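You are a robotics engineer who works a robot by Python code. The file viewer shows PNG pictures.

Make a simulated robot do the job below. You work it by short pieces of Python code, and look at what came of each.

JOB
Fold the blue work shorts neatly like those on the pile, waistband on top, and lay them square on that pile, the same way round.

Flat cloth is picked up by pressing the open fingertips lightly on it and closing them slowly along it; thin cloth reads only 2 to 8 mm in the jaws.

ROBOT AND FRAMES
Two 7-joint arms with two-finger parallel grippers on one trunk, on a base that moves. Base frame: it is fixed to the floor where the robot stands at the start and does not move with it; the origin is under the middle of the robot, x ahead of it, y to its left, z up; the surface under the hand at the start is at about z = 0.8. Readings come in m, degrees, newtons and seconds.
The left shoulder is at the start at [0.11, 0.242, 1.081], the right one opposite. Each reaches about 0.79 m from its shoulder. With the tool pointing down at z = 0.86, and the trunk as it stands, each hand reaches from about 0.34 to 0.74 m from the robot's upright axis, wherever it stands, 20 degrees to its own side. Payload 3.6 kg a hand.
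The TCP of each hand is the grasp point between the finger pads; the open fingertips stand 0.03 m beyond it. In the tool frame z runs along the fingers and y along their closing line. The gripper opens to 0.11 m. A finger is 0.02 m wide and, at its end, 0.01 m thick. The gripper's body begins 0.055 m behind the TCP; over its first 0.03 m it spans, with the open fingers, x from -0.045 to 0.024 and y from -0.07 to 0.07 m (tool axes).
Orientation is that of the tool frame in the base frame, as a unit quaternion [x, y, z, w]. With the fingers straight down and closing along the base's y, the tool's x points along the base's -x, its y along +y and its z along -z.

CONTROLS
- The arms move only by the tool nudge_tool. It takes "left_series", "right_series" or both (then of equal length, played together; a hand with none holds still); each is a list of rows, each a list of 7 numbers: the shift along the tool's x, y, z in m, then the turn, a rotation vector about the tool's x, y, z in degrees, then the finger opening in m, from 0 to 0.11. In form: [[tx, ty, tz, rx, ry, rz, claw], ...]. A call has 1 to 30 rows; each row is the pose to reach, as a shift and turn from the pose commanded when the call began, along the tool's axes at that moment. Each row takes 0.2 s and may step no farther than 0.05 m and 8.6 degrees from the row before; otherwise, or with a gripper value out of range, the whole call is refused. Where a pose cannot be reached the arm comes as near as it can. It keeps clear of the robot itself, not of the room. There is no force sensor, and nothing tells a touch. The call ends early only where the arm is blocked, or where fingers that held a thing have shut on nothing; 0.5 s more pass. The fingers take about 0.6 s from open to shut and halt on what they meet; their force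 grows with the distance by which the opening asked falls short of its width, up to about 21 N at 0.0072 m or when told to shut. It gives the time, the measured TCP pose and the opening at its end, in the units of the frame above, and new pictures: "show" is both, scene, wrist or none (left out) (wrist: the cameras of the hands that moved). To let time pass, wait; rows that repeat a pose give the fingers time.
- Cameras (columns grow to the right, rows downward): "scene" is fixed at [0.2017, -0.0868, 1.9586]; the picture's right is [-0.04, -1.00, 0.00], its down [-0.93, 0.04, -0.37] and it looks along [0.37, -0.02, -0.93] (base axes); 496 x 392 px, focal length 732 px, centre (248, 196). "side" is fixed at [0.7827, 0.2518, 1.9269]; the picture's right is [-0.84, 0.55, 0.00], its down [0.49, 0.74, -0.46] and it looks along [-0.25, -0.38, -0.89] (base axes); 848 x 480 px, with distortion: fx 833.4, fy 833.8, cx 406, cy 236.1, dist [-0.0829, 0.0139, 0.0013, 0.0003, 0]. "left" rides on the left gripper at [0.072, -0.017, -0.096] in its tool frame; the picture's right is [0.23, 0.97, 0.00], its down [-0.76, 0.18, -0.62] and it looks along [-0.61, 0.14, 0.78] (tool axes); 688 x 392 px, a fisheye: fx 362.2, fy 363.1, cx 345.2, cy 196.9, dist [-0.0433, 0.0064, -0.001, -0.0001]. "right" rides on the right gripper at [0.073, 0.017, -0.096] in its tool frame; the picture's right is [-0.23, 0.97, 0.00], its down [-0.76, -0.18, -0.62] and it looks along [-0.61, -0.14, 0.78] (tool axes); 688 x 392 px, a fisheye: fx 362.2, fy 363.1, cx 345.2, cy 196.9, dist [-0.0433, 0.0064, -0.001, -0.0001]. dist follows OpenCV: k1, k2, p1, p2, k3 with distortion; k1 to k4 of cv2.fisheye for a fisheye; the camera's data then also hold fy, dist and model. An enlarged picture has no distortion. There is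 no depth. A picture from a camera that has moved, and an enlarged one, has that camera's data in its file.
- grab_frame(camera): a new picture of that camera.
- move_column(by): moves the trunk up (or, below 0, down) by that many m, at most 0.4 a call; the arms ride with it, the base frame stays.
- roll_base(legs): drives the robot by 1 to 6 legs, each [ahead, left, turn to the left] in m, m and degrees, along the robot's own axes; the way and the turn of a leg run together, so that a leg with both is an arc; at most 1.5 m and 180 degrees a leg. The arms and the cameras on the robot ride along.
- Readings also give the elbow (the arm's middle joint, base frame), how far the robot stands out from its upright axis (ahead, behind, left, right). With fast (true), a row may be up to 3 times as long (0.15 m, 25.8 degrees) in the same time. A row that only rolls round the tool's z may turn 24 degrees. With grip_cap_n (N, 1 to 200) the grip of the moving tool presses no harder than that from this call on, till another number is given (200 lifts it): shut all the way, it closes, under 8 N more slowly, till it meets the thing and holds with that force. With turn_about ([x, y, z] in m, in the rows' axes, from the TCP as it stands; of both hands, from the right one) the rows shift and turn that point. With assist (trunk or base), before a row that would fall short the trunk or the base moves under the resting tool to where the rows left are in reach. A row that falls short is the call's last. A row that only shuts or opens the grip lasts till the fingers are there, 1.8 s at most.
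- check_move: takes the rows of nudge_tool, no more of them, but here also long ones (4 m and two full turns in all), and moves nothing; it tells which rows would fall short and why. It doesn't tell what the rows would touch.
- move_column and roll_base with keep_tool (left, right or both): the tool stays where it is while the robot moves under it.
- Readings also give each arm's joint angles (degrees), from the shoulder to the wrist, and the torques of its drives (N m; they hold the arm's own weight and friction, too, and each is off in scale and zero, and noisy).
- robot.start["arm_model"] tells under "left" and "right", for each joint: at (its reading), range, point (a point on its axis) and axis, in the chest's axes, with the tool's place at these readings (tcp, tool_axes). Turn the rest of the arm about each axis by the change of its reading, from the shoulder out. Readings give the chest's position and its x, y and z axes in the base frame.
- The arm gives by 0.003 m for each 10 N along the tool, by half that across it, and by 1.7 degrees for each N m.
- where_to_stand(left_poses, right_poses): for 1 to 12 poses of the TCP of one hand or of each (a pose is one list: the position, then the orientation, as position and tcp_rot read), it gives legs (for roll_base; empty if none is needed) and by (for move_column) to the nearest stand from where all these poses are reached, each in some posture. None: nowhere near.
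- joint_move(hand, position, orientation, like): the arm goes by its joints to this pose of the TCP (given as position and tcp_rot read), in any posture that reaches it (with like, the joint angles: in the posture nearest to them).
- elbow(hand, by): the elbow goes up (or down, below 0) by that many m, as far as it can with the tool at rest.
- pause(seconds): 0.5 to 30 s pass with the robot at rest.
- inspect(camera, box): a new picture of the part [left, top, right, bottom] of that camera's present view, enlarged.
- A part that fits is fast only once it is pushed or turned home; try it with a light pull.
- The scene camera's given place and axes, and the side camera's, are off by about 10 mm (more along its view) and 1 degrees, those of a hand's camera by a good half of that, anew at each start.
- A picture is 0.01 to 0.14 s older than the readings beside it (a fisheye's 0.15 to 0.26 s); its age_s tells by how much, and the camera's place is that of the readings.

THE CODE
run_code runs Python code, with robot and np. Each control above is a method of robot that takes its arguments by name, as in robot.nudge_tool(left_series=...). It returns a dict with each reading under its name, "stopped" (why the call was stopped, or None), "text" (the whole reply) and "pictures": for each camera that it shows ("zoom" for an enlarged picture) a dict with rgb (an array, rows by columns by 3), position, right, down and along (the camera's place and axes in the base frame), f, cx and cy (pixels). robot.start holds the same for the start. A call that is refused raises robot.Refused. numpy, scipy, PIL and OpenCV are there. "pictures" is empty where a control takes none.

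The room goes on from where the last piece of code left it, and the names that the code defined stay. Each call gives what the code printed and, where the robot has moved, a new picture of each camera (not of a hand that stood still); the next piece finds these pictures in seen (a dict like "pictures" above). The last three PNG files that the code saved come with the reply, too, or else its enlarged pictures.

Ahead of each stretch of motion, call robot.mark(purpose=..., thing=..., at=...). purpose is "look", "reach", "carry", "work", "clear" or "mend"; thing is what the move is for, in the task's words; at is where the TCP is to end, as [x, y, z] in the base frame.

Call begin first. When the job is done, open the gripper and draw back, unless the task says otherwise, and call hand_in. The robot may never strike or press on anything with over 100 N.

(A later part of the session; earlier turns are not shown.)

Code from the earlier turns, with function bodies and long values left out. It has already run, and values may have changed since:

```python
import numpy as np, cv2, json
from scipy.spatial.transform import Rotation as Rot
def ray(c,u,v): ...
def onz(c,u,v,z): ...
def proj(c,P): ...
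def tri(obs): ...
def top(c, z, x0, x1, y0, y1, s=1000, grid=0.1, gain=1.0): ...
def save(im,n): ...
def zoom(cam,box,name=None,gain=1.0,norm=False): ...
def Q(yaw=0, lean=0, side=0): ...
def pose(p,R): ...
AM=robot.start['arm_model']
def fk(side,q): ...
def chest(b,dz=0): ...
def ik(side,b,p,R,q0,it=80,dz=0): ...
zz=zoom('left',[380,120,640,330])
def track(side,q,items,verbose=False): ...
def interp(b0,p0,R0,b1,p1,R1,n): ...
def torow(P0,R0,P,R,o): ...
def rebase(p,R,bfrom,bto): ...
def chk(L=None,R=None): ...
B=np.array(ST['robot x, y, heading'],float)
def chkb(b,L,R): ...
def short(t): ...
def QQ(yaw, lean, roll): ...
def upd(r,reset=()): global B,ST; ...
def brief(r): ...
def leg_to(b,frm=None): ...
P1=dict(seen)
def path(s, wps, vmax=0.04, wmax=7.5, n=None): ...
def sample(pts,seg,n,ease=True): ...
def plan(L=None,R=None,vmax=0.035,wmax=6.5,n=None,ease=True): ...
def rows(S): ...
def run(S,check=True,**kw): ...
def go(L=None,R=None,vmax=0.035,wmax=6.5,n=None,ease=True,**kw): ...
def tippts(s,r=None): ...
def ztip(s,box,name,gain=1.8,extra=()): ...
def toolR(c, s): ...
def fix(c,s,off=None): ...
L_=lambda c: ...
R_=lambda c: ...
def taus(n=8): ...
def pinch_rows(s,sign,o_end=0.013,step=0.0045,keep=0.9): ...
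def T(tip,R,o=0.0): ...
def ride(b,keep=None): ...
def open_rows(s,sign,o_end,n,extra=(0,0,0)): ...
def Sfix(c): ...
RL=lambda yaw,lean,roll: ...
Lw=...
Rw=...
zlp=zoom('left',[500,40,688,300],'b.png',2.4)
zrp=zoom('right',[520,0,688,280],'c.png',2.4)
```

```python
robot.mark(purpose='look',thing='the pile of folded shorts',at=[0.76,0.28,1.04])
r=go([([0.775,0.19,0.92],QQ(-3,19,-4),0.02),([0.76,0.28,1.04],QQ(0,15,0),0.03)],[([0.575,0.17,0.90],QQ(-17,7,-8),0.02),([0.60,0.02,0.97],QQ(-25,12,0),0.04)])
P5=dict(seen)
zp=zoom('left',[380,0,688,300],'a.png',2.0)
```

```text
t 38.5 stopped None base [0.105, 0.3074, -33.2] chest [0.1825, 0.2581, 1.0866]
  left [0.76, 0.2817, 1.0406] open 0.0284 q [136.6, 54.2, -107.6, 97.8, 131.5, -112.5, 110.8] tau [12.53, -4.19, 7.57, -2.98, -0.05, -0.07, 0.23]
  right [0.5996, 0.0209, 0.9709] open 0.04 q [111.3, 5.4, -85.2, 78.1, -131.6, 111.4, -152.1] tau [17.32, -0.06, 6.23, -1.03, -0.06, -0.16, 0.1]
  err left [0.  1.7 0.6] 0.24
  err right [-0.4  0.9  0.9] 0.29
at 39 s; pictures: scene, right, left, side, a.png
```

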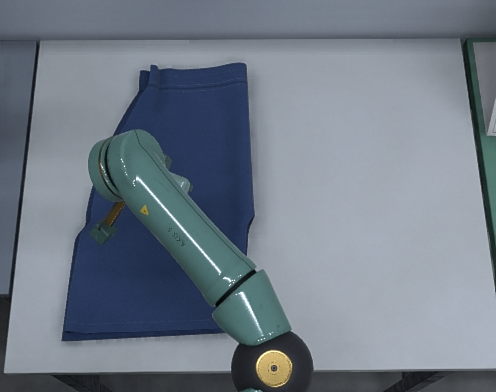

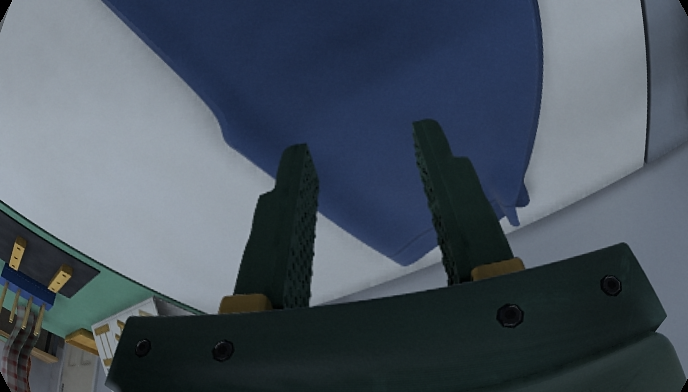

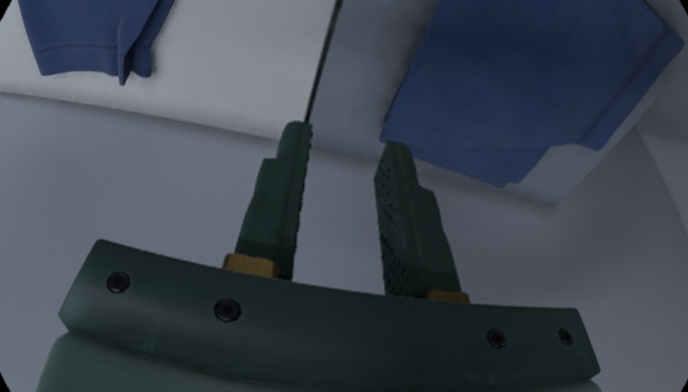

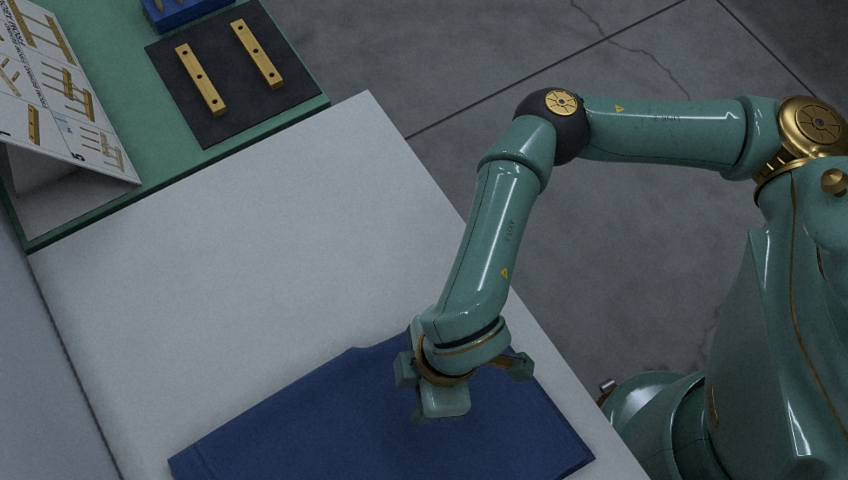

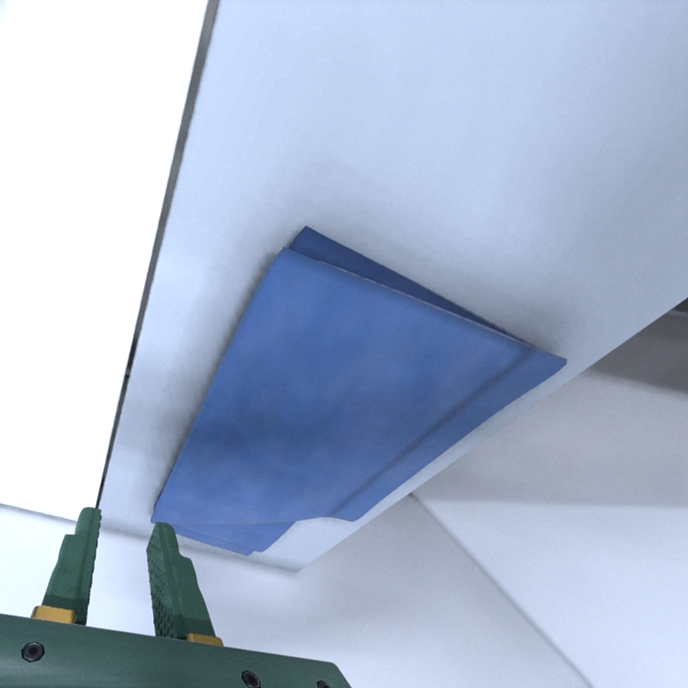

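```python
print('near-left top',tri([(L_(zp),567,360),(L_(zz),469,298)]))
print('near-right top',tri([(L_(zp),284,249),(R_(zrp),395,513)]))
print('far-right top',tri([(L_(zp),151,520),(L_(zlp),106,545),(L_(zz),46,443)]))
print('near-right low',tri([(L_(zp),305,227),(R_(zrp),391,475)]))
print('far-right low',tri([(L_(zlp),112,508),(L_(zz),49,425)]))
print('side table corner',tri([(R_(zrp),203,291),(L_(zz),164,3)]))
zp2=zoom('left',[370,0,640,200])
save(top(L_(zp),0.83,0.58,1.03,0.27,0.70,s=1900,grid=0.05,gain=2.3),'a.png')
save(top(L_(zp2),0.83,0.58,1.03,0.27,0.70,s=1900,grid=0,gain=2.3),'b.png')
zs=zoom('scene',[40,40,300,350])
save(top(Sfix(zs),0.81,0.38,0.97,-0.2,0.28,s=1500,grid=0.05,gain=1.7),'c.png')
```

```text
near-left top (array([0.66018844, 0.61204811, 0.83268335]), [6.575156380458313e-05, 6.575156380449693e-05])
near-right top (array([0.65971181, 0.35863374, 0.82136456]), [0.00018267945467000484, 0.00018267945466986604])
far-right top (array([0.92775506, 0.34368459, 0.82897124]), [0.0023410370755546864, 0.003125728553360459, 0.0008809934614033052])
near-right low (array([0.64728238, 0.37235923, 0.80263392]), [0.00015175587425693508, 0.00015175587425696183])
far-right low (array([0.92182212, 0.34749802, 0.81145789]), [0.0012890904675553637, 0.0012890904675555489])
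side table corner (array([0.50604052, 0.27002104, 0.82070444]), [0.002562592641204583, 0.0025625926412046387])
at 39 s; pictures: a.png, b.png, c.png
```

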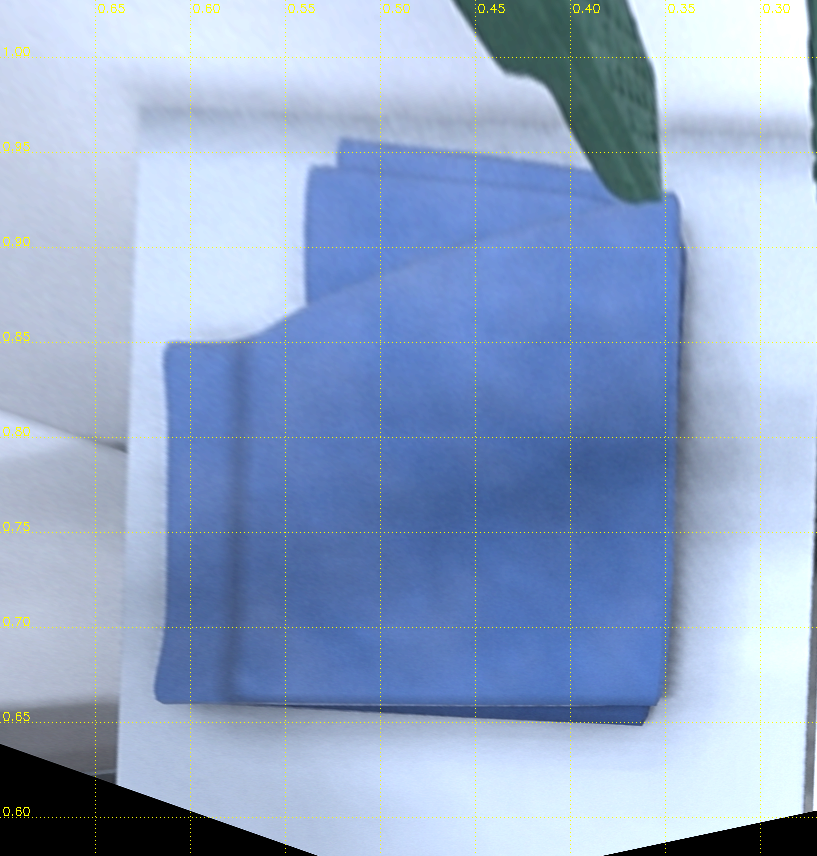

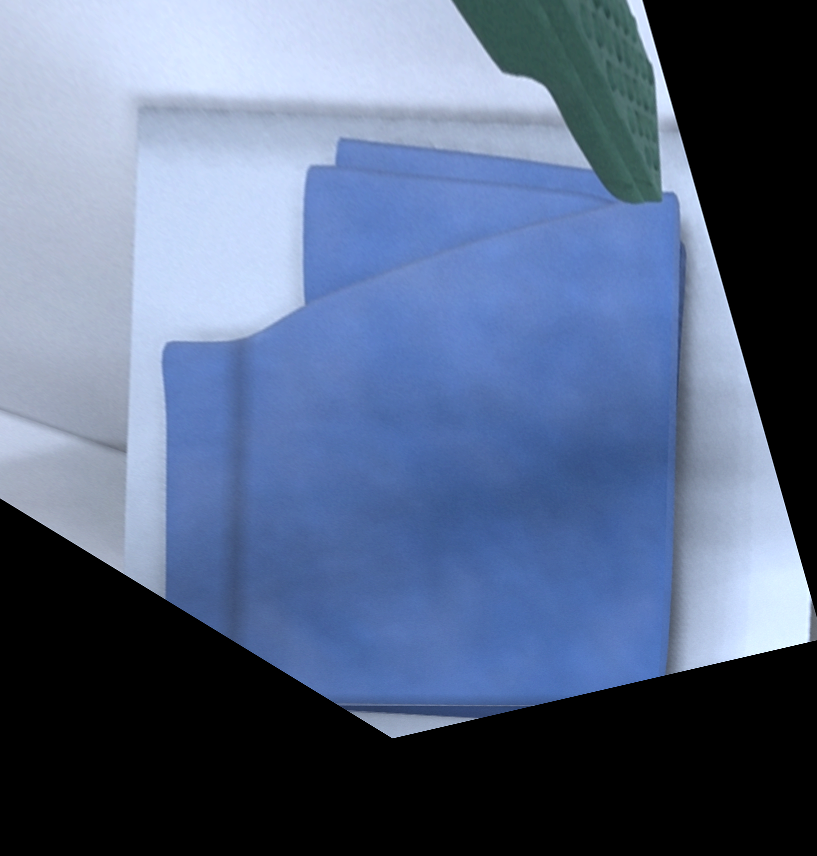

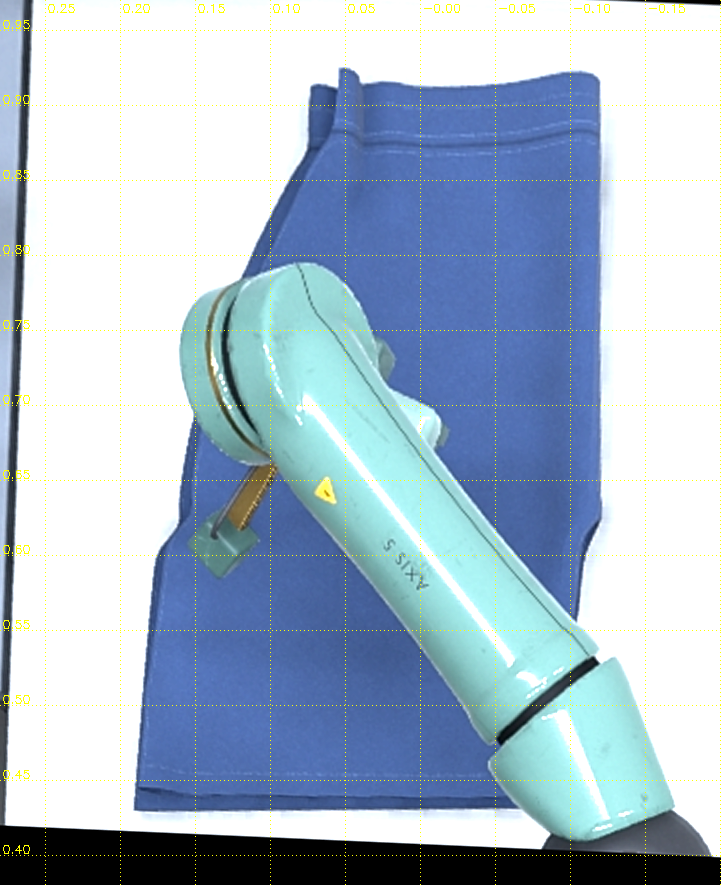

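```python
za=zoom('left',[20,10,200,110],'a.png',2.3)
zb=zoom('right',[470,150,570,250],'b.png',2.3)
zc=zoom('scene',[125,50,265,120],'c.png',1.8)
```

```text
at 39 s; pictures: a.png, b.png, c.png
```

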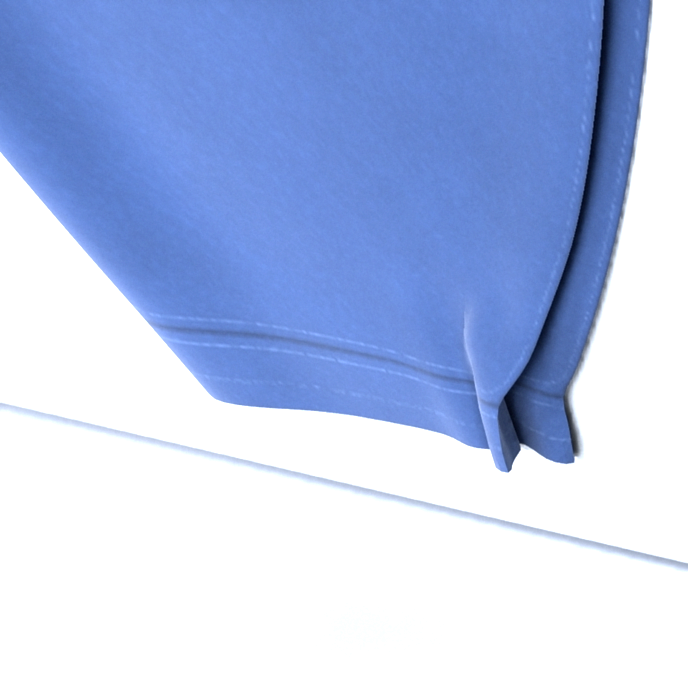

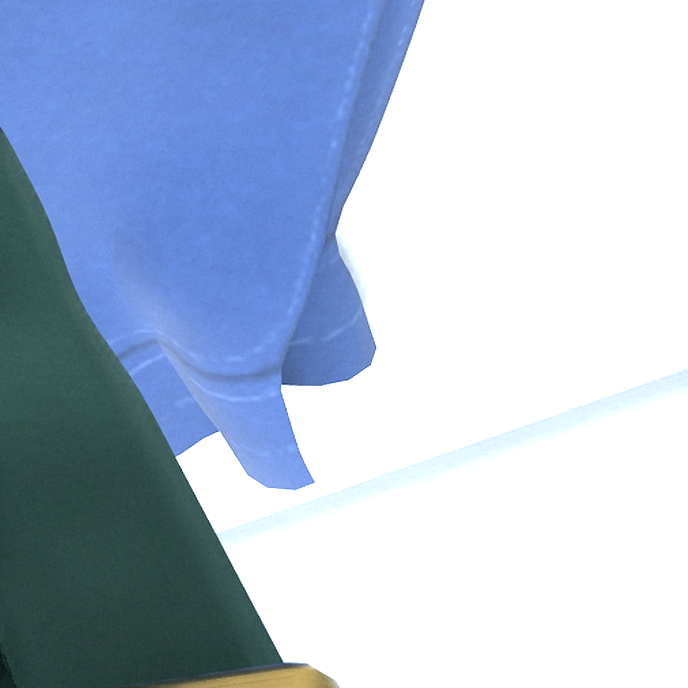

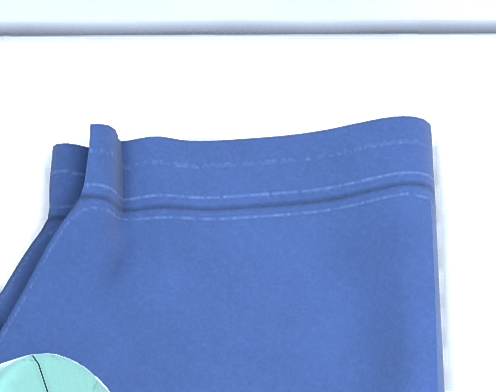

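```python
print('tab top',tri([(L_(za),509,470),(R_(zb),314,483),(Sfix(zc),91,124)]))
print('tab seam',tri([(L_(za),499,400),(R_(zb),280,368),(Sfix(zc),85,195)]))
print('tab base',tri([(L_(za),474,385),(R_(zb),160,340),(Sfix(zc),122,210)]))
print('low corner',tri([(L_(za),573,461),(R_(zb),375,348),(Sfix(zc),52,146)]))
print('low seam',tri([(L_(za),566,394),(R_(zb),335,237),(Sfix(zc),49,217)]))
print('fold corner',tri([(L_(za),216,398),(R_(P5['right']),404,266),(Sfix(zc),430,122)]))
print('fold seam',tri([(L_(za),153,327),(Sfix(zc),434,187)]))
def Q2(yaw,lean,pitch):
    # yaw and lean first, then pitch about base y (fingers toward +x for pitch>0)
    return Rot.from_euler('y',-pitch,degrees=True)*Q(yaw,lean,0)
for b in [(0.14,0,0),(0.17,0,0)]:
  for yw,ln in ((45,25),(60,25),(60,32),(75,30)):
    print(b,yw,ln,chkb(b,[T([0.885,0.045,0.807],Q(-yw,ln),0.05)],[T([0.885,-0.09,0.807],Q(yw,ln),0.05)])[:260])
```

```text
tab top (array([0.90899835, 0.04792621, 0.83086504]), [0.002262653359666278, 0.00302401736261024, 0.003518962938416287])
tab seam (array([0.87127864, 0.05270063, 0.8242044 ]), [0.0036538318034251174, 0.0022726774829619793, 0.003335634354823775])
tab base (array([0.87152694, 0.03457423, 0.80975733]), [0.0006099207938287986, 0.00301753883735972, 0.0034686661754398983])
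low corner (array([0.9137191 , 0.07060566, 0.80381041]), [0.001494136467715983, 0.003296631485816768, 0.004056833216042501])
low seam (array([0.87535393, 0.07361959, 0.79777656]), [0.003048847402723259, 0.0030964716197027374, 0.0034123109762719964])
fold corner (array([ 0.86304125, -0.00230604,  0.79866517]), [0.08115234251230931, 0.19683295127135986, 0.12878325618652775])
fold seam (array([ 0.87981479, -0.12054157,  0.81073916]), [0.00035689800345352156, 0.0003568980034533417])
(0.14, 0, 0) 45 25 right hand would fall short: row 1 (row 1: joint 7 at its end (1 is at the shoulder); short by 0.104 m and 17.0 degrees; another posture of the arm reaches the last pose; with assist the robot looks for a place from which the rows are in reach)
(0.14, 0, 0) 60 25 right hand would fall short: row 1 (row 1: joint 7 at its end (1 is at the shoulder); short by 0.138 m and 29.0 degrees; another posture of the arm reaches the last pose; with assist the robot looks for a place from which the rows are in reach)
(0.14, 0, 0) 60 32 right hand would fall short: row 1 (row 1: joint 7 at its end (1 is at the shoulder); short by 0.126 m and 28.0 degrees; another posture of the arm reaches the last pose; with assist the robot looks for a place from which the rows are in reach)
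(0.14, 0, 0) 75 30 left hand would fall short: row 1 (row 1: the arm is stretched; short by 0.015 m and 4.0 degrees; the last pose is in reach with the trunk moved by -0.15 m; with assist the robot looks for a place from which the rows are in reach)
right hand would fall short: 
(0.17, 0, 0) 45 25 right hand would fall short: row 1 (row 1: joint 7 at its end (1 is at the shoulder); short by 0.078 m and 14.0 degrees; another posture of the arm reaches the last pose; with assist the robot looks for a place from which the rows are in reach)
(0.17, 0, 0) 60 25 right hand would fall short: row 1 (row 1: joint 7 at its end (1 is at the shoulder); short by 0.119 m and 27.0 degrees; another posture of the arm reaches the last pose; with assist the robot looks for a place from which the rows are in reach)
(0.17, 0, 0) 60 32 right hand would fall short: row 1 (row 1: joint 7 at its end (1 is at the shoulder); short by 0.107 m and 25.0 degrees; another posture of the arm reaches the last pose; with assist the robot looks for a place from which the rows are in reach)
(0.17, 0, 0) 75 30 right hand would fall short: row 1 (row 1: joint 7 at its end (1 is at the shoulder); short by 0.141 m and 41.0 degrees; another posture of the arm reaches the last pose; with assist the robot looks for a place from which the rows are in reach)
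at 39 s; pictures: scene, side
```

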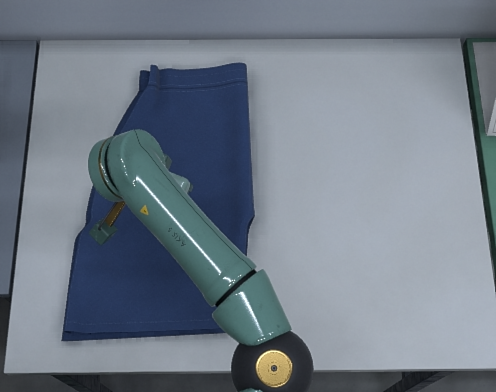

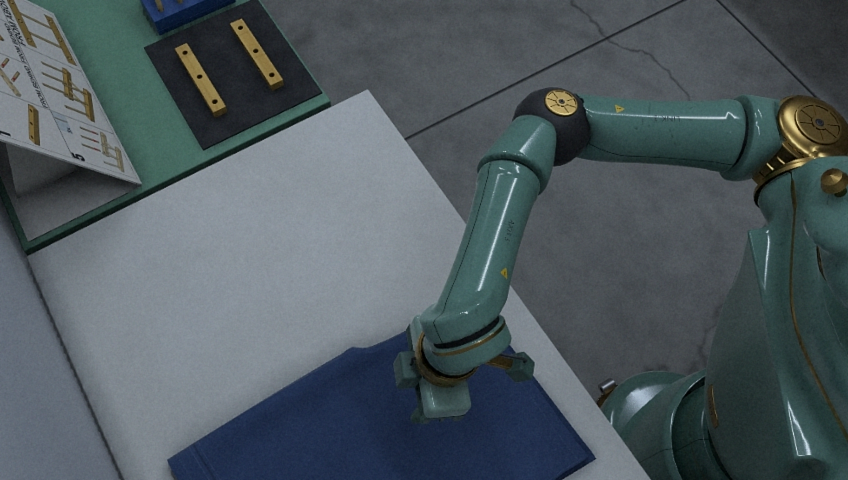

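```python
def QW(close_yaw,fx,fy):
    # start vertical with yaw close_yaw, then tilt the fingers toward +x by fx and toward +y by fy (degrees)
    return Rot.from_euler('y',-fx,degrees=True)*Rot.from_euler('x',fy,degrees=True)*Q(close_yaw)
def sols(side,b,W,q0=None,n=14,seed=0):
    rs=np.random.RandomState(seed);rg=np.array(AM[side]['range']);out={}
    for k in range(n):
        q=np.array([100,25,-90,80,0,0,0.]);q[4:]=rs.uniform(-150,150,3)
        q,e,pts=ik(side,b,W[0],W[1],q,it=50)
        if e<0.002:
            m=np.min(np.minimum(q-rg[:,0],rg[:,1]-q));key=int(np.sign(q[5]))
            if key not in out or m>out[key][0]: out[key]=(round(m),q.round().astype(int).tolist())
    return out
import time;t0=time.time()
for s,sg in (('right',1),('left',-1)):
  for yaw in (90,-90):
    print(s,yaw)
    y1=-0.09 if s=='right' else 0.045; y3=-0.08 if s=='right' else 0.13; x4=0.70 if s=='right' else 0.90
    print('  pick2',sols(s,(0.18,-0.02,0),T([0.885,y1,0.807],QW(yaw,0,sg*20))))
    print('  rel2 ',sols(s,(-0.05,-0.02,0),T([0.41,y1,0.83],QW(yaw,50,sg*20))))
    print('  pick3',sols(s,(0.12,0.02,0),T([0.64,y3,0.807],QW(yaw,-30,0))))
    print('  place',sols(s,(0.17,0.43,-25),T([x4,0.36,0.85],QW(yaw-90,10,35))))
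print(time.time()-t0)
```

```text
right 90
  pick2 {}
  rel2  {}
  pick3 {1: (36, [104, 13, -107, 62, -100, 118, 96]), -1: (12, [93, 14, -85, 62, 152, -135, 10])}
  place {1: (12, [100, 4, -94, 76, -90, 63, -160]), -1: (26, [90, 3, -80, 76, 114, -76, 61])}
right -90
  pick2 {}
  rel2  {}
  pick3 {1: (36, [104, 13, -107, 62, -100, 118, -84]), -1: (12, [87, 13, -73, 62, 152, -148, -159])}
  place {1: (27, [101, 4, -95, 76, -88, 62, 20]), -1: (25, [86, 2, -73, 76, 110, -82, -117])}
left 90
  pick2 {}
  rel2  {1: (1, [13, 7, -30, 143, 147, 103, -99]), -1: (1, [94, 39, -112, 143, 37, -94, -132])}
  pick3 {1: (38, [103, 15, -105, 63, -103, 119, -85]), -1: (11, [87, 15, -74, 63, 153, -148, -160])}
  place {}
left -90
  pick2 {}
  rel2  {-1: (1, [67, 42, -85, 143, 37, -98, 27]), 1: (1, [120, 23, -137, 143, 163, 88, -157])}
  pick3 {1: (38, [104, 15, -107, 63, -100, 118, 96]), -1: (11, [93, 16, -86, 63, 153, -135, 9])}
  place {}
3.774597406387329
at 39 s; pictures: none, as the robot has not moved
```

```python
def QP(yaw,lean,tilt=0,pitch=0):
    # yaw about z, lean about the closing axis, tilt about tool x (the +y finger lower for tilt>0), then pitch about base y
    R=Q(yaw,lean,0)
    for sg in (1,-1):
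        Rt=R*Rot.from_euler('x',sg*abs(tilt),degrees=True)
        if Rt.apply([0,1,0])[2]*np.sign(tilt)<=0: break
    return Rot.from_euler('y',-pitch,degrees=True)*Rt
print(QP(-65,25,6).as_matrix().round(2),QP(-115,-25,6).as_matrix().round(2))
for b in [(0.15,-0.02,0),(0.17,-0.02,0)]:
  for yw,ln in ((60,25),(65,28),(70,28)):
    L=[T([0.80,0.10,0.95],QP(-40,ln),0.06),T([0.895,0.043,0.804],QP(-yw,ln,6),0.06)]
    R=[T([0.75,-0.12,0.95],QP(-80,0),0.06),T([0.90,-0.09,0.804],QP(yw-180,-ln,6),0.06)]
    print(b,yw,ln,chkb(b,L,R)[:330])
for b in [(-0.08,-0.02,0),(-0.12,-0.02,0)]:
  for pt in (40,55):
    L=[T([0.80,0.10,0.95],QP(-40,25),0.06),T([0.425,0.03,0.84],QP(-75,25,0,pt),0.0)]
    R=[T([0.75,-0.12,0.95],QP(-80,0),0.06),T([0.425,-0.075,0.84],QP(-105,-25,0,pt),0.0)]
    print(b,pt,chkb(b,L,R)[:330])
# trunk outline in the side picture
sdn=seen['side'];im=np.clip(sdn['rgb']*1.8,0,255).astype(np.uint8).copy()
for z,col in ((0.77,(255,0,0)),(0.80,(255,255,0))):
  for rad in (0.15,0.20):
    a=np.radians(np.arange(0,360,3));P=np.c_[B[0]+rad*np.cos(a),B[1]+rad*np.sin(a),np.full(len(a),z)]
    for u,v in proj(sdn,P): cv2.circle(im,(int(u),int(v)),1,col,-1)
save(im,'a.png')
im=np.clip(P1['side']['rgb']*1.8,0,255).astype(np.uint8).copy()
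for z,col in ((0.5,(255,0,0)),(0.80,(255,255,0))):
  for rad in (0.15,0.20):
    a=np.radians(np.arange(0,360,3));P=np.c_[0.102+rad*np.cos(a),-0.109+rad*np.sin(a),np.full(len(a),z)]
    for u,v in proj(P1['side'],P): cv2.circle(im,(int(u),int(v)),1,col,-1)
save(im,'b.png')
```

```text
[[-0.38  0.92  0.08]
 [ 0.82  0.38 -0.43]
 [-0.42 -0.09 -0.9 ]] [[ 0.38  0.92  0.08]
 [ 0.82 -0.38  0.43]
 [ 0.42 -0.09 -0.9 ]]
(0.15, -0.02, 0) 60 25 left hand would fall short: row 2 (row 2: the arm is stretched; short by 0.017 m and 2.0 degrees; the last pose is in reach with the trunk moved by -0.15 m; with assist the robot looks for a place from which the rows are in reach)
right hand would fall short: row 2 (row 2: the arm is stretched; short by 0.034 m and 7.0 degrees; 
(0.15, -0.02, 0) 65 28 left hand would fall short: row 2 (row 2: the arm is stretched; short by 0.019 m and 3.0 degrees; the last pose is in reach with the trunk moved by -0.15 m; with assist the robot looks for a place from which the rows are in reach)
right hand would fall short: row 2 (row 2: the arm is stretched; short by 0.038 m and 9.0 degrees; 
(0.15, -0.02, 0) 70 28 left hand would fall short: row 2 (row 2: the arm is stretched; short by 0.028 m and 5.0 degrees; the last pose is in reach with the trunk moved by -0.15 m; with assist the robot looks for a place from which the rows are in reach)
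right hand would fall short: row 2 (row 2: the arm is stretched; short by 0.049 m and 9.0 degrees; 
(0.17, -0.02, 0) 60 25 every row is in reach
(0.17, -0.02, 0) 65 28 right hand would fall short: row 2 (row 2: the arm is stretched; short by 0.005 m and 1.0 degrees; the last pose is in reach with the trunk moved by -0.1 m; with assist the robot looks for a place from which the rows are in reach)
(0.17, -0.02, 0) 70 28 left hand would fall short: row 2 (row 2: the arm is stretched; short by 0.008 m and 1.0 degrees; the last pose is in reach with the trunk moved by -0.1 m; with assist the robot looks for a place from which the rows are in reach)
right hand would fall short: row 2 (row 2: the arm is stretched; short by 0.017 m and 3.0 degrees; t
(-0.08, -0.02, 0) 40 left hand would fall short: row 1, 2 (row 1: the arm is stretched; short by 0.118 m and 23.0 degrees; another posture of the arm reaches the last pose; with assist the robot looks for a place from which the rows are in reach)
right hand would fall short: row 1, 2 (row 1: the arm is stretched; short by 0.156 m and 47.0 degrees; a
(-0.08, -0.02, 0) 55 left hand would fall short: row 1, 2 (row 1: the arm is stretched; short by 0.118 m and 23.0 degrees; another posture of the arm reaches the last pose; with assist the robot looks for a place from which the rows are in reach)
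right hand would fall short: row 1, 2 (row 1: the arm is stretched; short by 0.156 m and 47.0 degrees; a
(-0.12, -0.02, 0) 40 left hand would fall short: row 1, 2 (row 1: the arm is stretched; short by 0.162 m and 29.0 degrees; another posture of the arm reaches the last pose; with assist the robot looks for a place from which the rows are in reach)
right hand would fall short: row 1, 2 (row 1: the arm is stretched; short by 0.196 m and 53.0 degrees; a
(-0.12, -0.02, 0) 55 left hand would fall short: row 1, 2 (row 1: the arm is stretched; short by 0.162 m and 29.0 degrees; another posture of the arm reaches the last pose; with assist the robot looks for a place from which the rows are in reach)
right hand would fall short: row 1, 2 (row 1: the arm is stretched; short by 0.196 m and 53.0 degrees; a
at 39 s; pictures: scene, side, a.png, b.png
```

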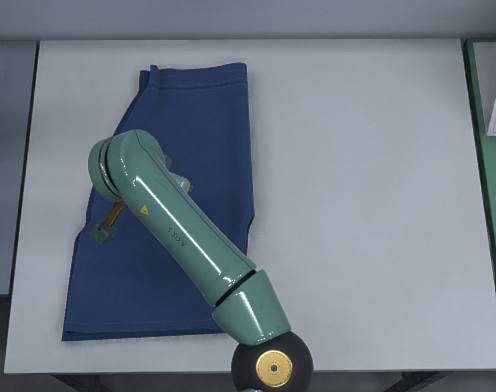

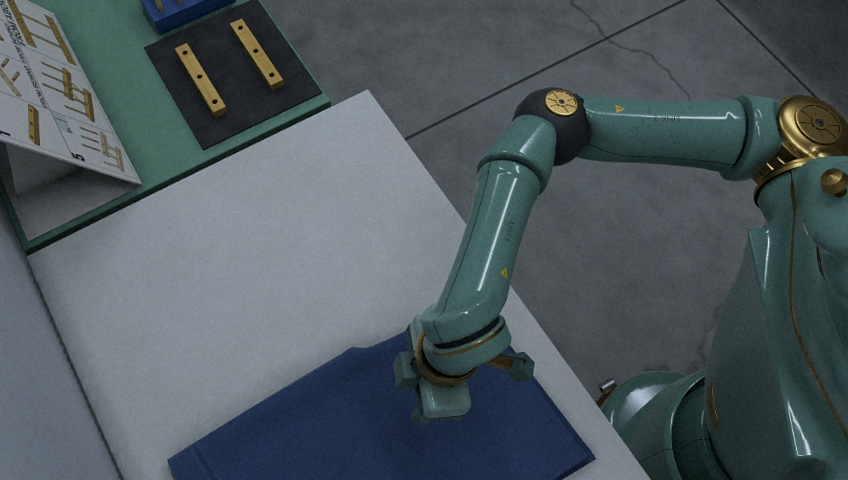

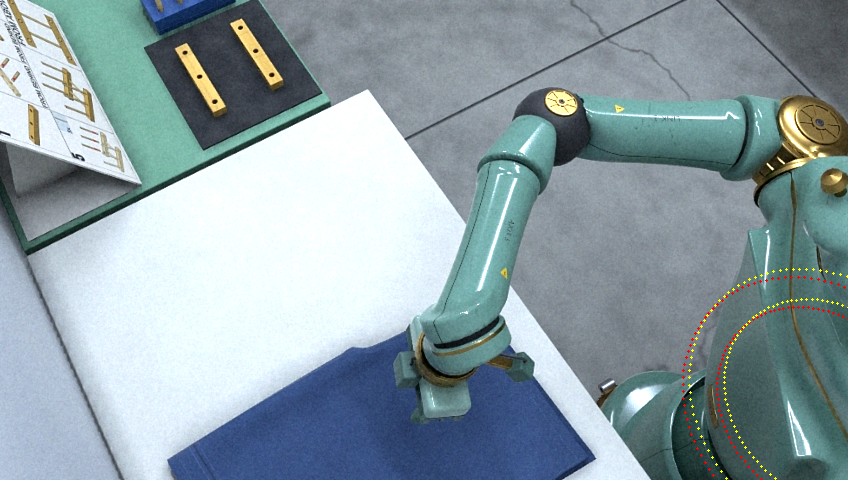

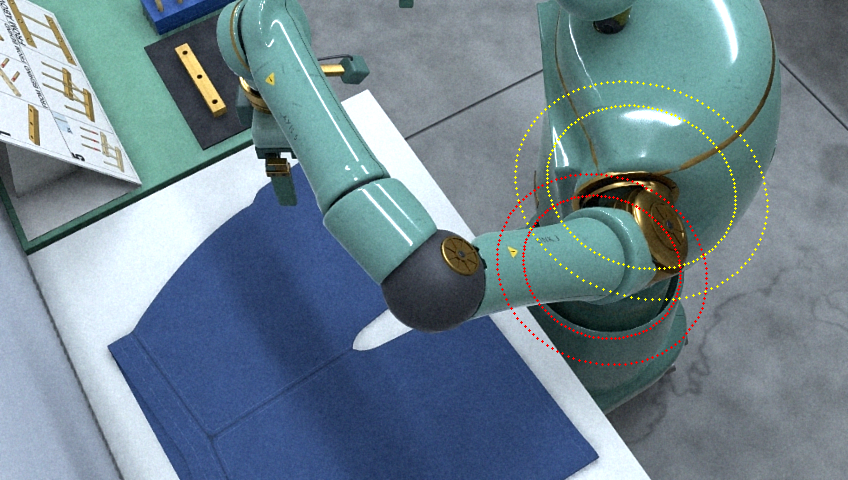

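```python
robot.mark(purpose='reach',thing='blue work shorts: waistband corners',at=[0.89,0.05,0.83])
r=ride((0.173,-0.025,0))
```

```text
t 41.6 stopped None base [0.1703, -0.0208, 0.0] chest [0.2631, -0.0242, 1.0868]
  left [0.7341, 0.3104, 1.0406] open 0.0284 q [136.6, 54.2, -107.6, 97.8, 131.5, -112.5, 110.8] tau [11.96, -3.69, 7.83, -2.87, -0.19, 0.09, 0.16]
  right [0.7419, 0.0046, 0.9711] open 0.04 q [111.3, 5.3, -85.2, 78.1, -131.6, 111.4, -152.1] tau [16.79, 0.41, 6.17, -0.89, -0.12, -0.23, 0.13]
at 42 s; pictures: scene, right, left, side
```

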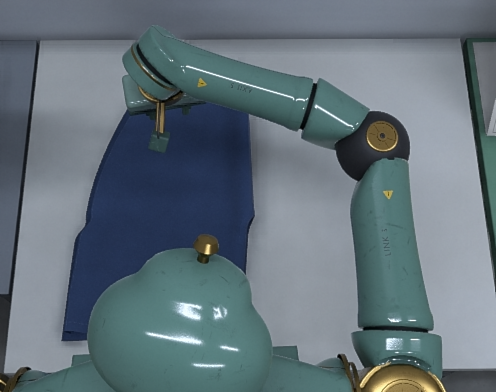

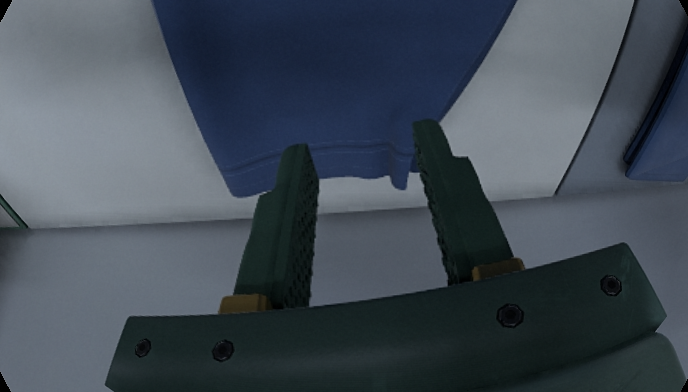

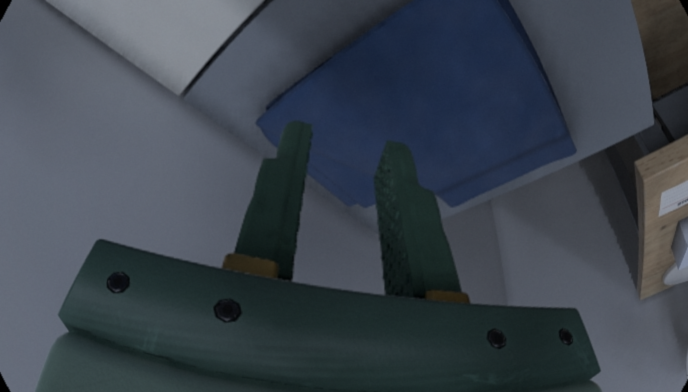

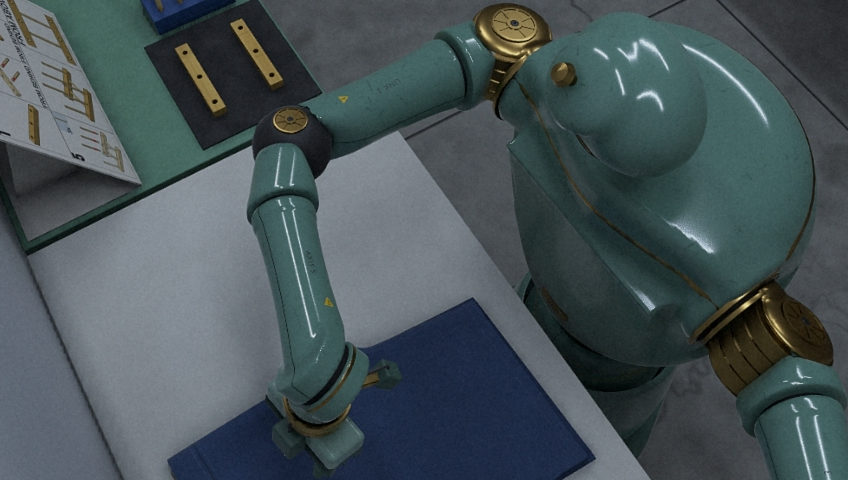

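```python
P6=dict(seen)
zw=zoom('right',[200,90,460,250]);zp3=zoom('left',[240,0,600,230])
save(top(R_(zw),0.812,0.80,1.02,-0.17,0.12,s=3000,grid=0.02,gain=2),'a.png')
save(top(L_(zp3),0.83,0.58,1.03,0.27,0.70,s=1900,grid=0.05,gain=2.3),'b.png')
print('far edge',onz(R_(P6['right']),360,211,0.8),onz(R_(P6['right']),555,195,0.8),onz(R_(P6['right']),30,228,0.8))
RLg,RRg=QP(-57,27,6),QP(-123,-27,6)
Lw=[T([0.83,0.17,0.96],QP(-15,22),0.05),T([0.89,0.055,0.86],RLg,0.06),T([0.895,0.045,0.804],RLg,0.06)]
Rw=[T([0.82,-0.08,0.92],QP(-60,0),0.055),T([0.895,-0.092,0.86],RRg,0.06),T([0.899,-0.088,0.804],RRg,0.06)]
S=plan(Lw,Rw,wmax=7);print(len(S['left']),robot.check_move(**rows(S))['text'])
```

```text
far edge [0.97131325 0.00403223 0.8       ] [0.97826277 0.25492141 0.8       ] [ 0.95130141 -0.52131266  0.8       ]
22 every row is in reach
at 42 s; pictures: scene, side, a.png, b.png
```

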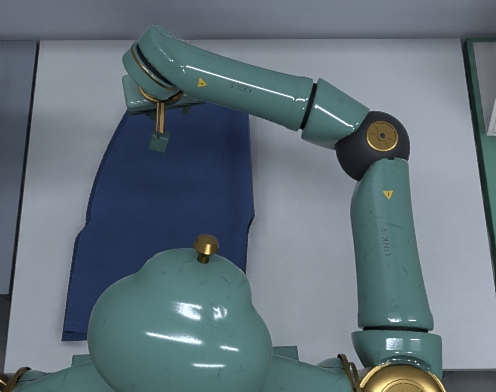

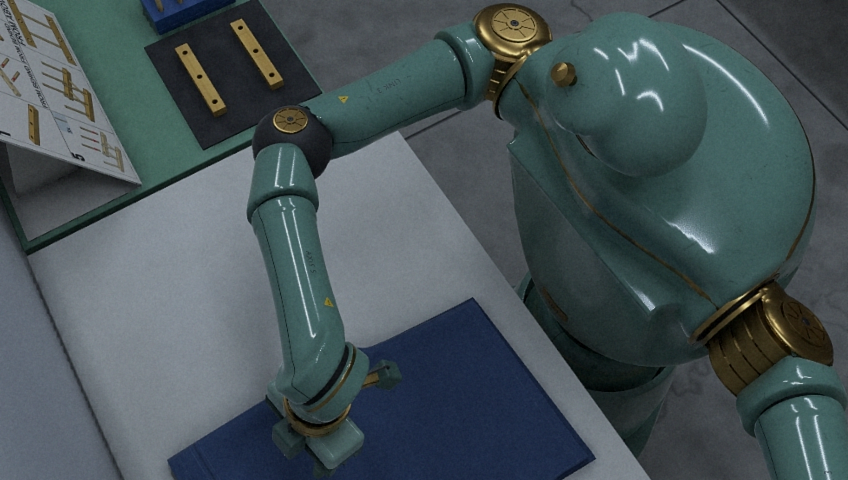

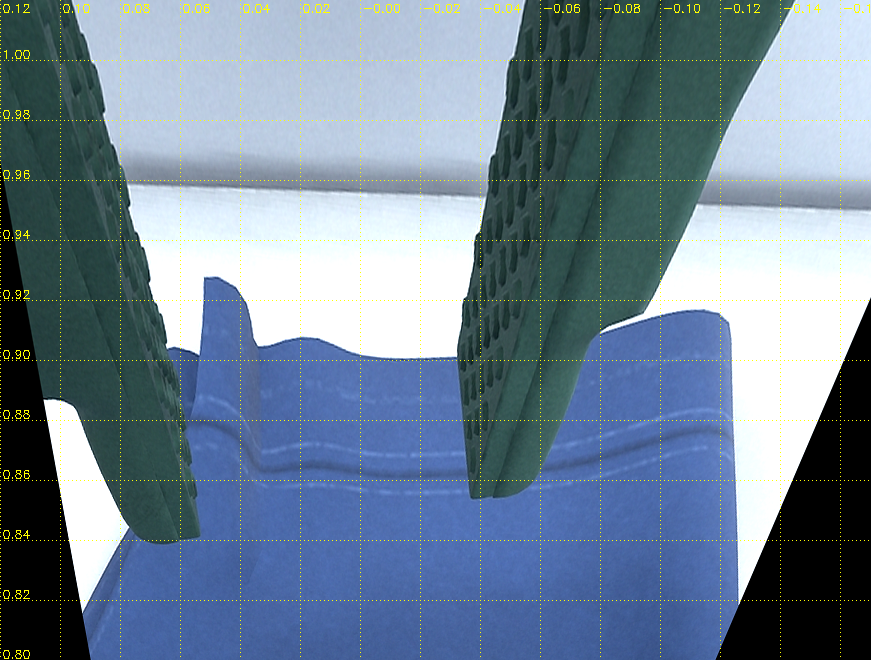

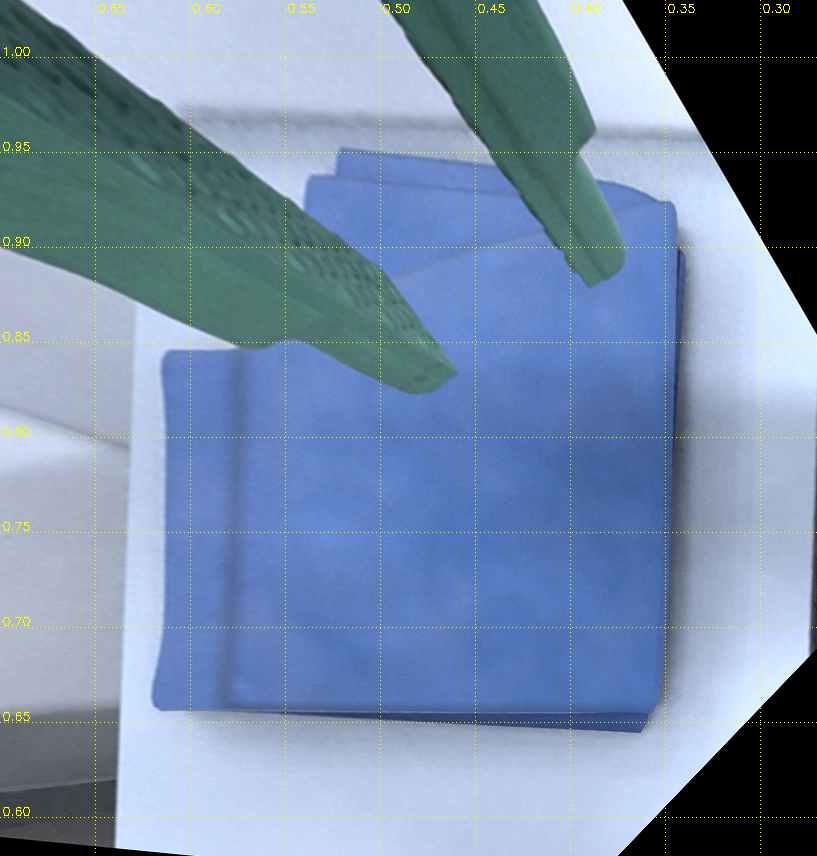

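```python
RLg,RRg=QP(-57,27,6),QP(-123,-27,6)
Lw=[T([0.825,0.17,0.95],QP(-15,22),0.05),T([0.889,0.046,0.85],RLg,0.06)]
Rw=[T([0.82,-0.075,0.905],QP(-60,0),0.055),T([0.891,-0.086,0.85],RRg,0.06)]
r=go(Lw,Rw,wmax=7)
P7=dict(seen)
zl=ztip('left',[200,0,500,260],'a.png',2.2);zr=ztip('right',[200,0,500,260],'b.png',2.2)
```

```text
t 46.1 stopped None base [0.1702, -0.0206, -0.1] chest [0.2636, -0.0247, 1.0865]
  left [0.885, 0.0587, 0.8763] open 0.0583 q [96.1, 13.3, -76.6, 44.4, 118.6, -84.4, -7.1] tau [18.58, -0.29, 5.99, 0.5, 0.28, 0.51, 0.2]
  right [0.8871, -0.0991, 0.8761] open 0.059 q [89.5, 7.8, -54.7, 41.2, -133.9, 94.3, -61.7] tau [19.29, -0.55, 3.56, 3.3, 0.39, -0.27, 0.08]
  err left [ 0.7 -0.4 -0.3] 0.44
  err right [ 0.8 -0.  -0.5] 0.35
at 46 s; pictures: scene, right, left, side, a.png, b.png
```

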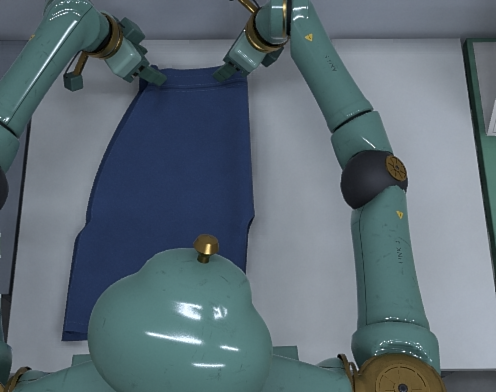

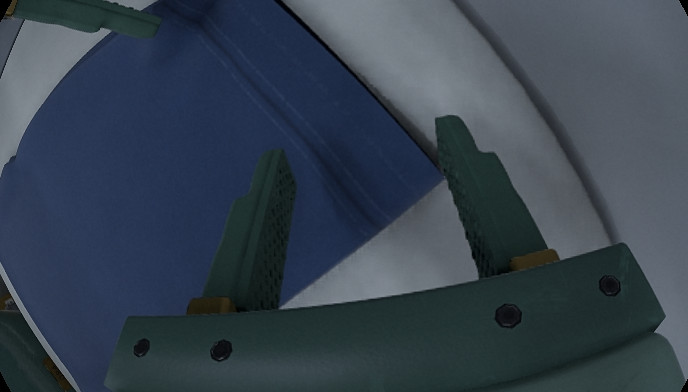

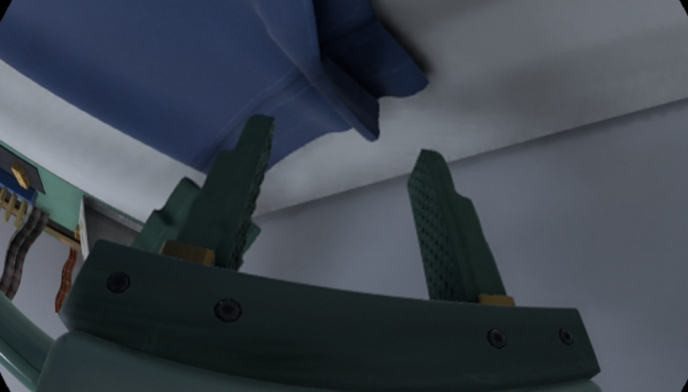

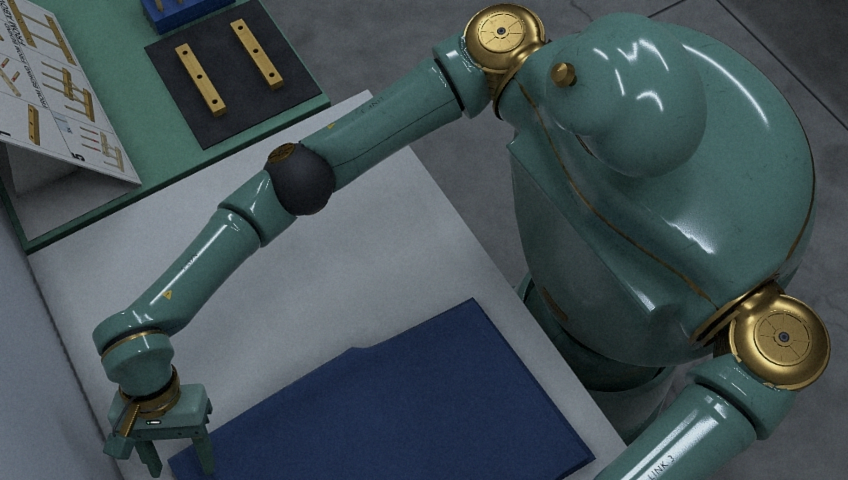

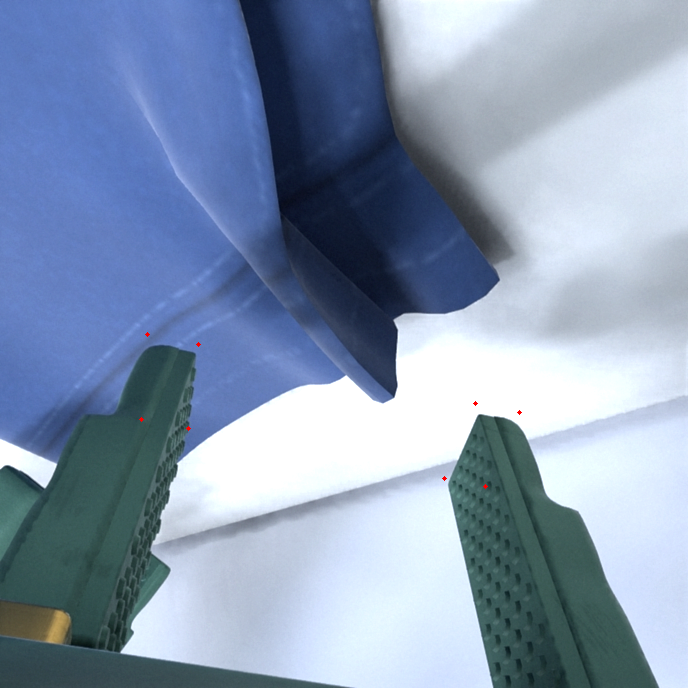

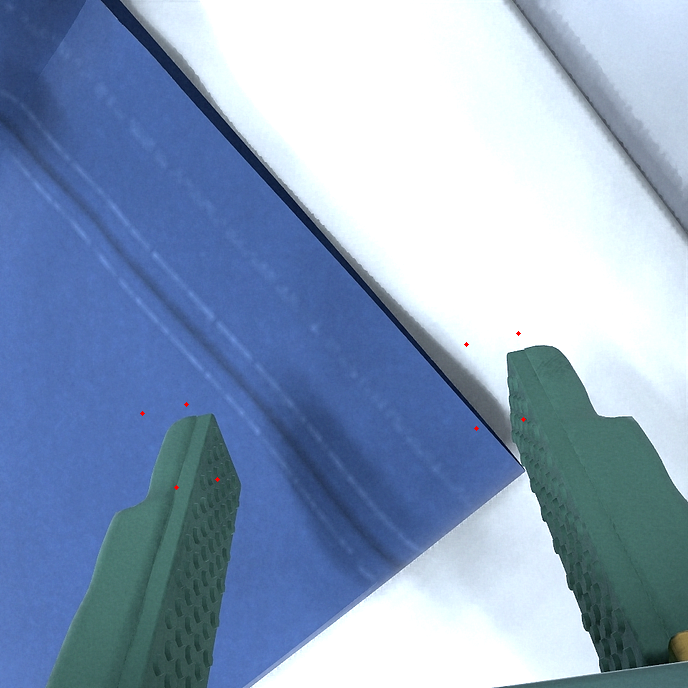

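```python
def tipsAt(w):
    P,R,o=w;h=o/2
    return np.array([P+R.apply([x,sg*(h+y),0.03]) for sg in (-1,1) for x,y in ((0.01,0),(0.01,0.008),(-0.01,0.008),(-0.01,0))])
def overlay(c,z,box,s,Ws,gain=2.2,grid=0.02):
    im=top(c,z,*box,s=s,grid=grid,gain=gain)
    for w in Ws:
        t=tipsAt(w)
        for k in (0,4):
            q=np.c_[(box[3]-t[k:k+4,1])*s,(box[1]-t[k:k+4,0])*s].astype(np.int32)
            cv2.polylines(im,[q],True,(255,0,0),1)
    return im
WL=T([0.889,0.042,0.806],RLg,0.06);WR=T([0.892,-0.084,0.806],RRg,0.06)
box=(0.82,1.0,-0.16,0.12)
save(overlay(L_(zl),0.806,box,3000,[WL,WR]),'a.png');save(overlay(R_(zr),0.808,box,3000,[WL,WR]),'b.png')
print(tipsAt(WL).round(4));print(tipsAt(WR).round(4))
print('low corner',tri([(L_(za),573,461),(L_(zl),499,278)]),'tab',tri([(L_(za),509,470),(L_(zl),394,399)]))
print('fold corner',tri([(R_(zr),524,468),(R_(P6['right']),233,195)]))
```

```text
[[0.8583 0.0344 0.8043]
 [0.8515 0.0304 0.805 ]
 [0.8612 0.0155 0.8141]
 [0.8681 0.0195 0.8133]
 [0.9099 0.0645 0.7987]
 [0.9168 0.0685 0.7979]
 [0.9265 0.0536 0.807 ]
 [0.9197 0.0496 0.8077]]
[[ 0.8711 -0.0615  0.8133]
 [ 0.8642 -0.0575  0.8141]
 [ 0.8545 -0.0724  0.805 ]
 [ 0.8613 -0.0764  0.8043]
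 [ 0.9227 -0.0916  0.8077]
 [ 0.9295 -0.0956  0.807 ]
 [ 0.9198 -0.1105  0.7979]
 [ 0.9129 -0.1065  0.7987]]
low corner (array([0.89320488, 0.08475283, 0.82736717]), [0.0008690126611676801, 0.0008690126611676055]) tab (array([0.89073062, 0.06313382, 0.848801  ]), [0.0001280125889752779, 0.00012801258897557542])
fold corner (array([ 0.90763906, -0.11927115,  0.81528787]), [0.0010653059753613445, 0.0010653059753613083])
at 46 s; pictures: a.png, b.png
```

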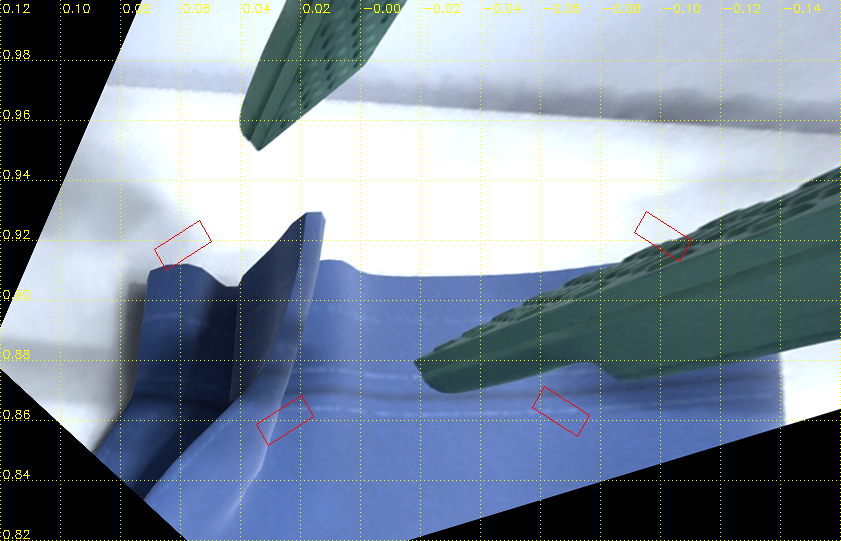

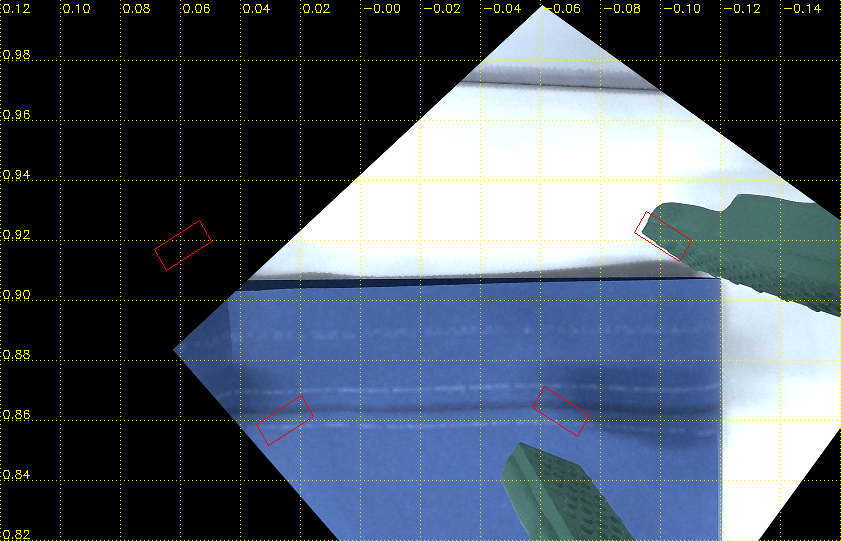

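```python
WL=T([0.891,0.039,0.8075],RLg,0.06);WR=T([0.891,-0.083,0.8075],RRg,0.06)
r=go([T([0.891,0.039,0.825],RLg,0.06),WL],[T([0.891,-0.083,0.825],RRg,0.06),WR],vmax=0.01)
zl=zoom('left',[200,20,500,280],'a.png',2.2);zr=zoom('right',[200,20,500,280],'b.png',2.2)
```

```text
t 48.3 stopped None base [0.1702, -0.0206, -0.1] chest [0.2629, -0.0246, 1.0865]
  left [0.8868, 0.0521, 0.8341] open 0.0583 q [92.2, 10.4, -76.0, 39.3, 115.6, -80.3, -11.9] tau [17.95, -0.29, 4.99, -0.03, 0.13, 0.17, 0.14]
  right [0.8867, -0.0962, 0.8368] open 0.0587 q [86.3, 6.3, -54.6, 38.1, -133.2, 89.3, -62.6] tau [15.5, -1.36, 1.79, 2.0, 0.2, 0.12, 0.09]
  err left [0.5 0.  0. ] 0.26
  err right [ 0.4 -0.1  2.7] 0.58
at 48 s; pictures: scene, right, left, side, a.png, b.png
```

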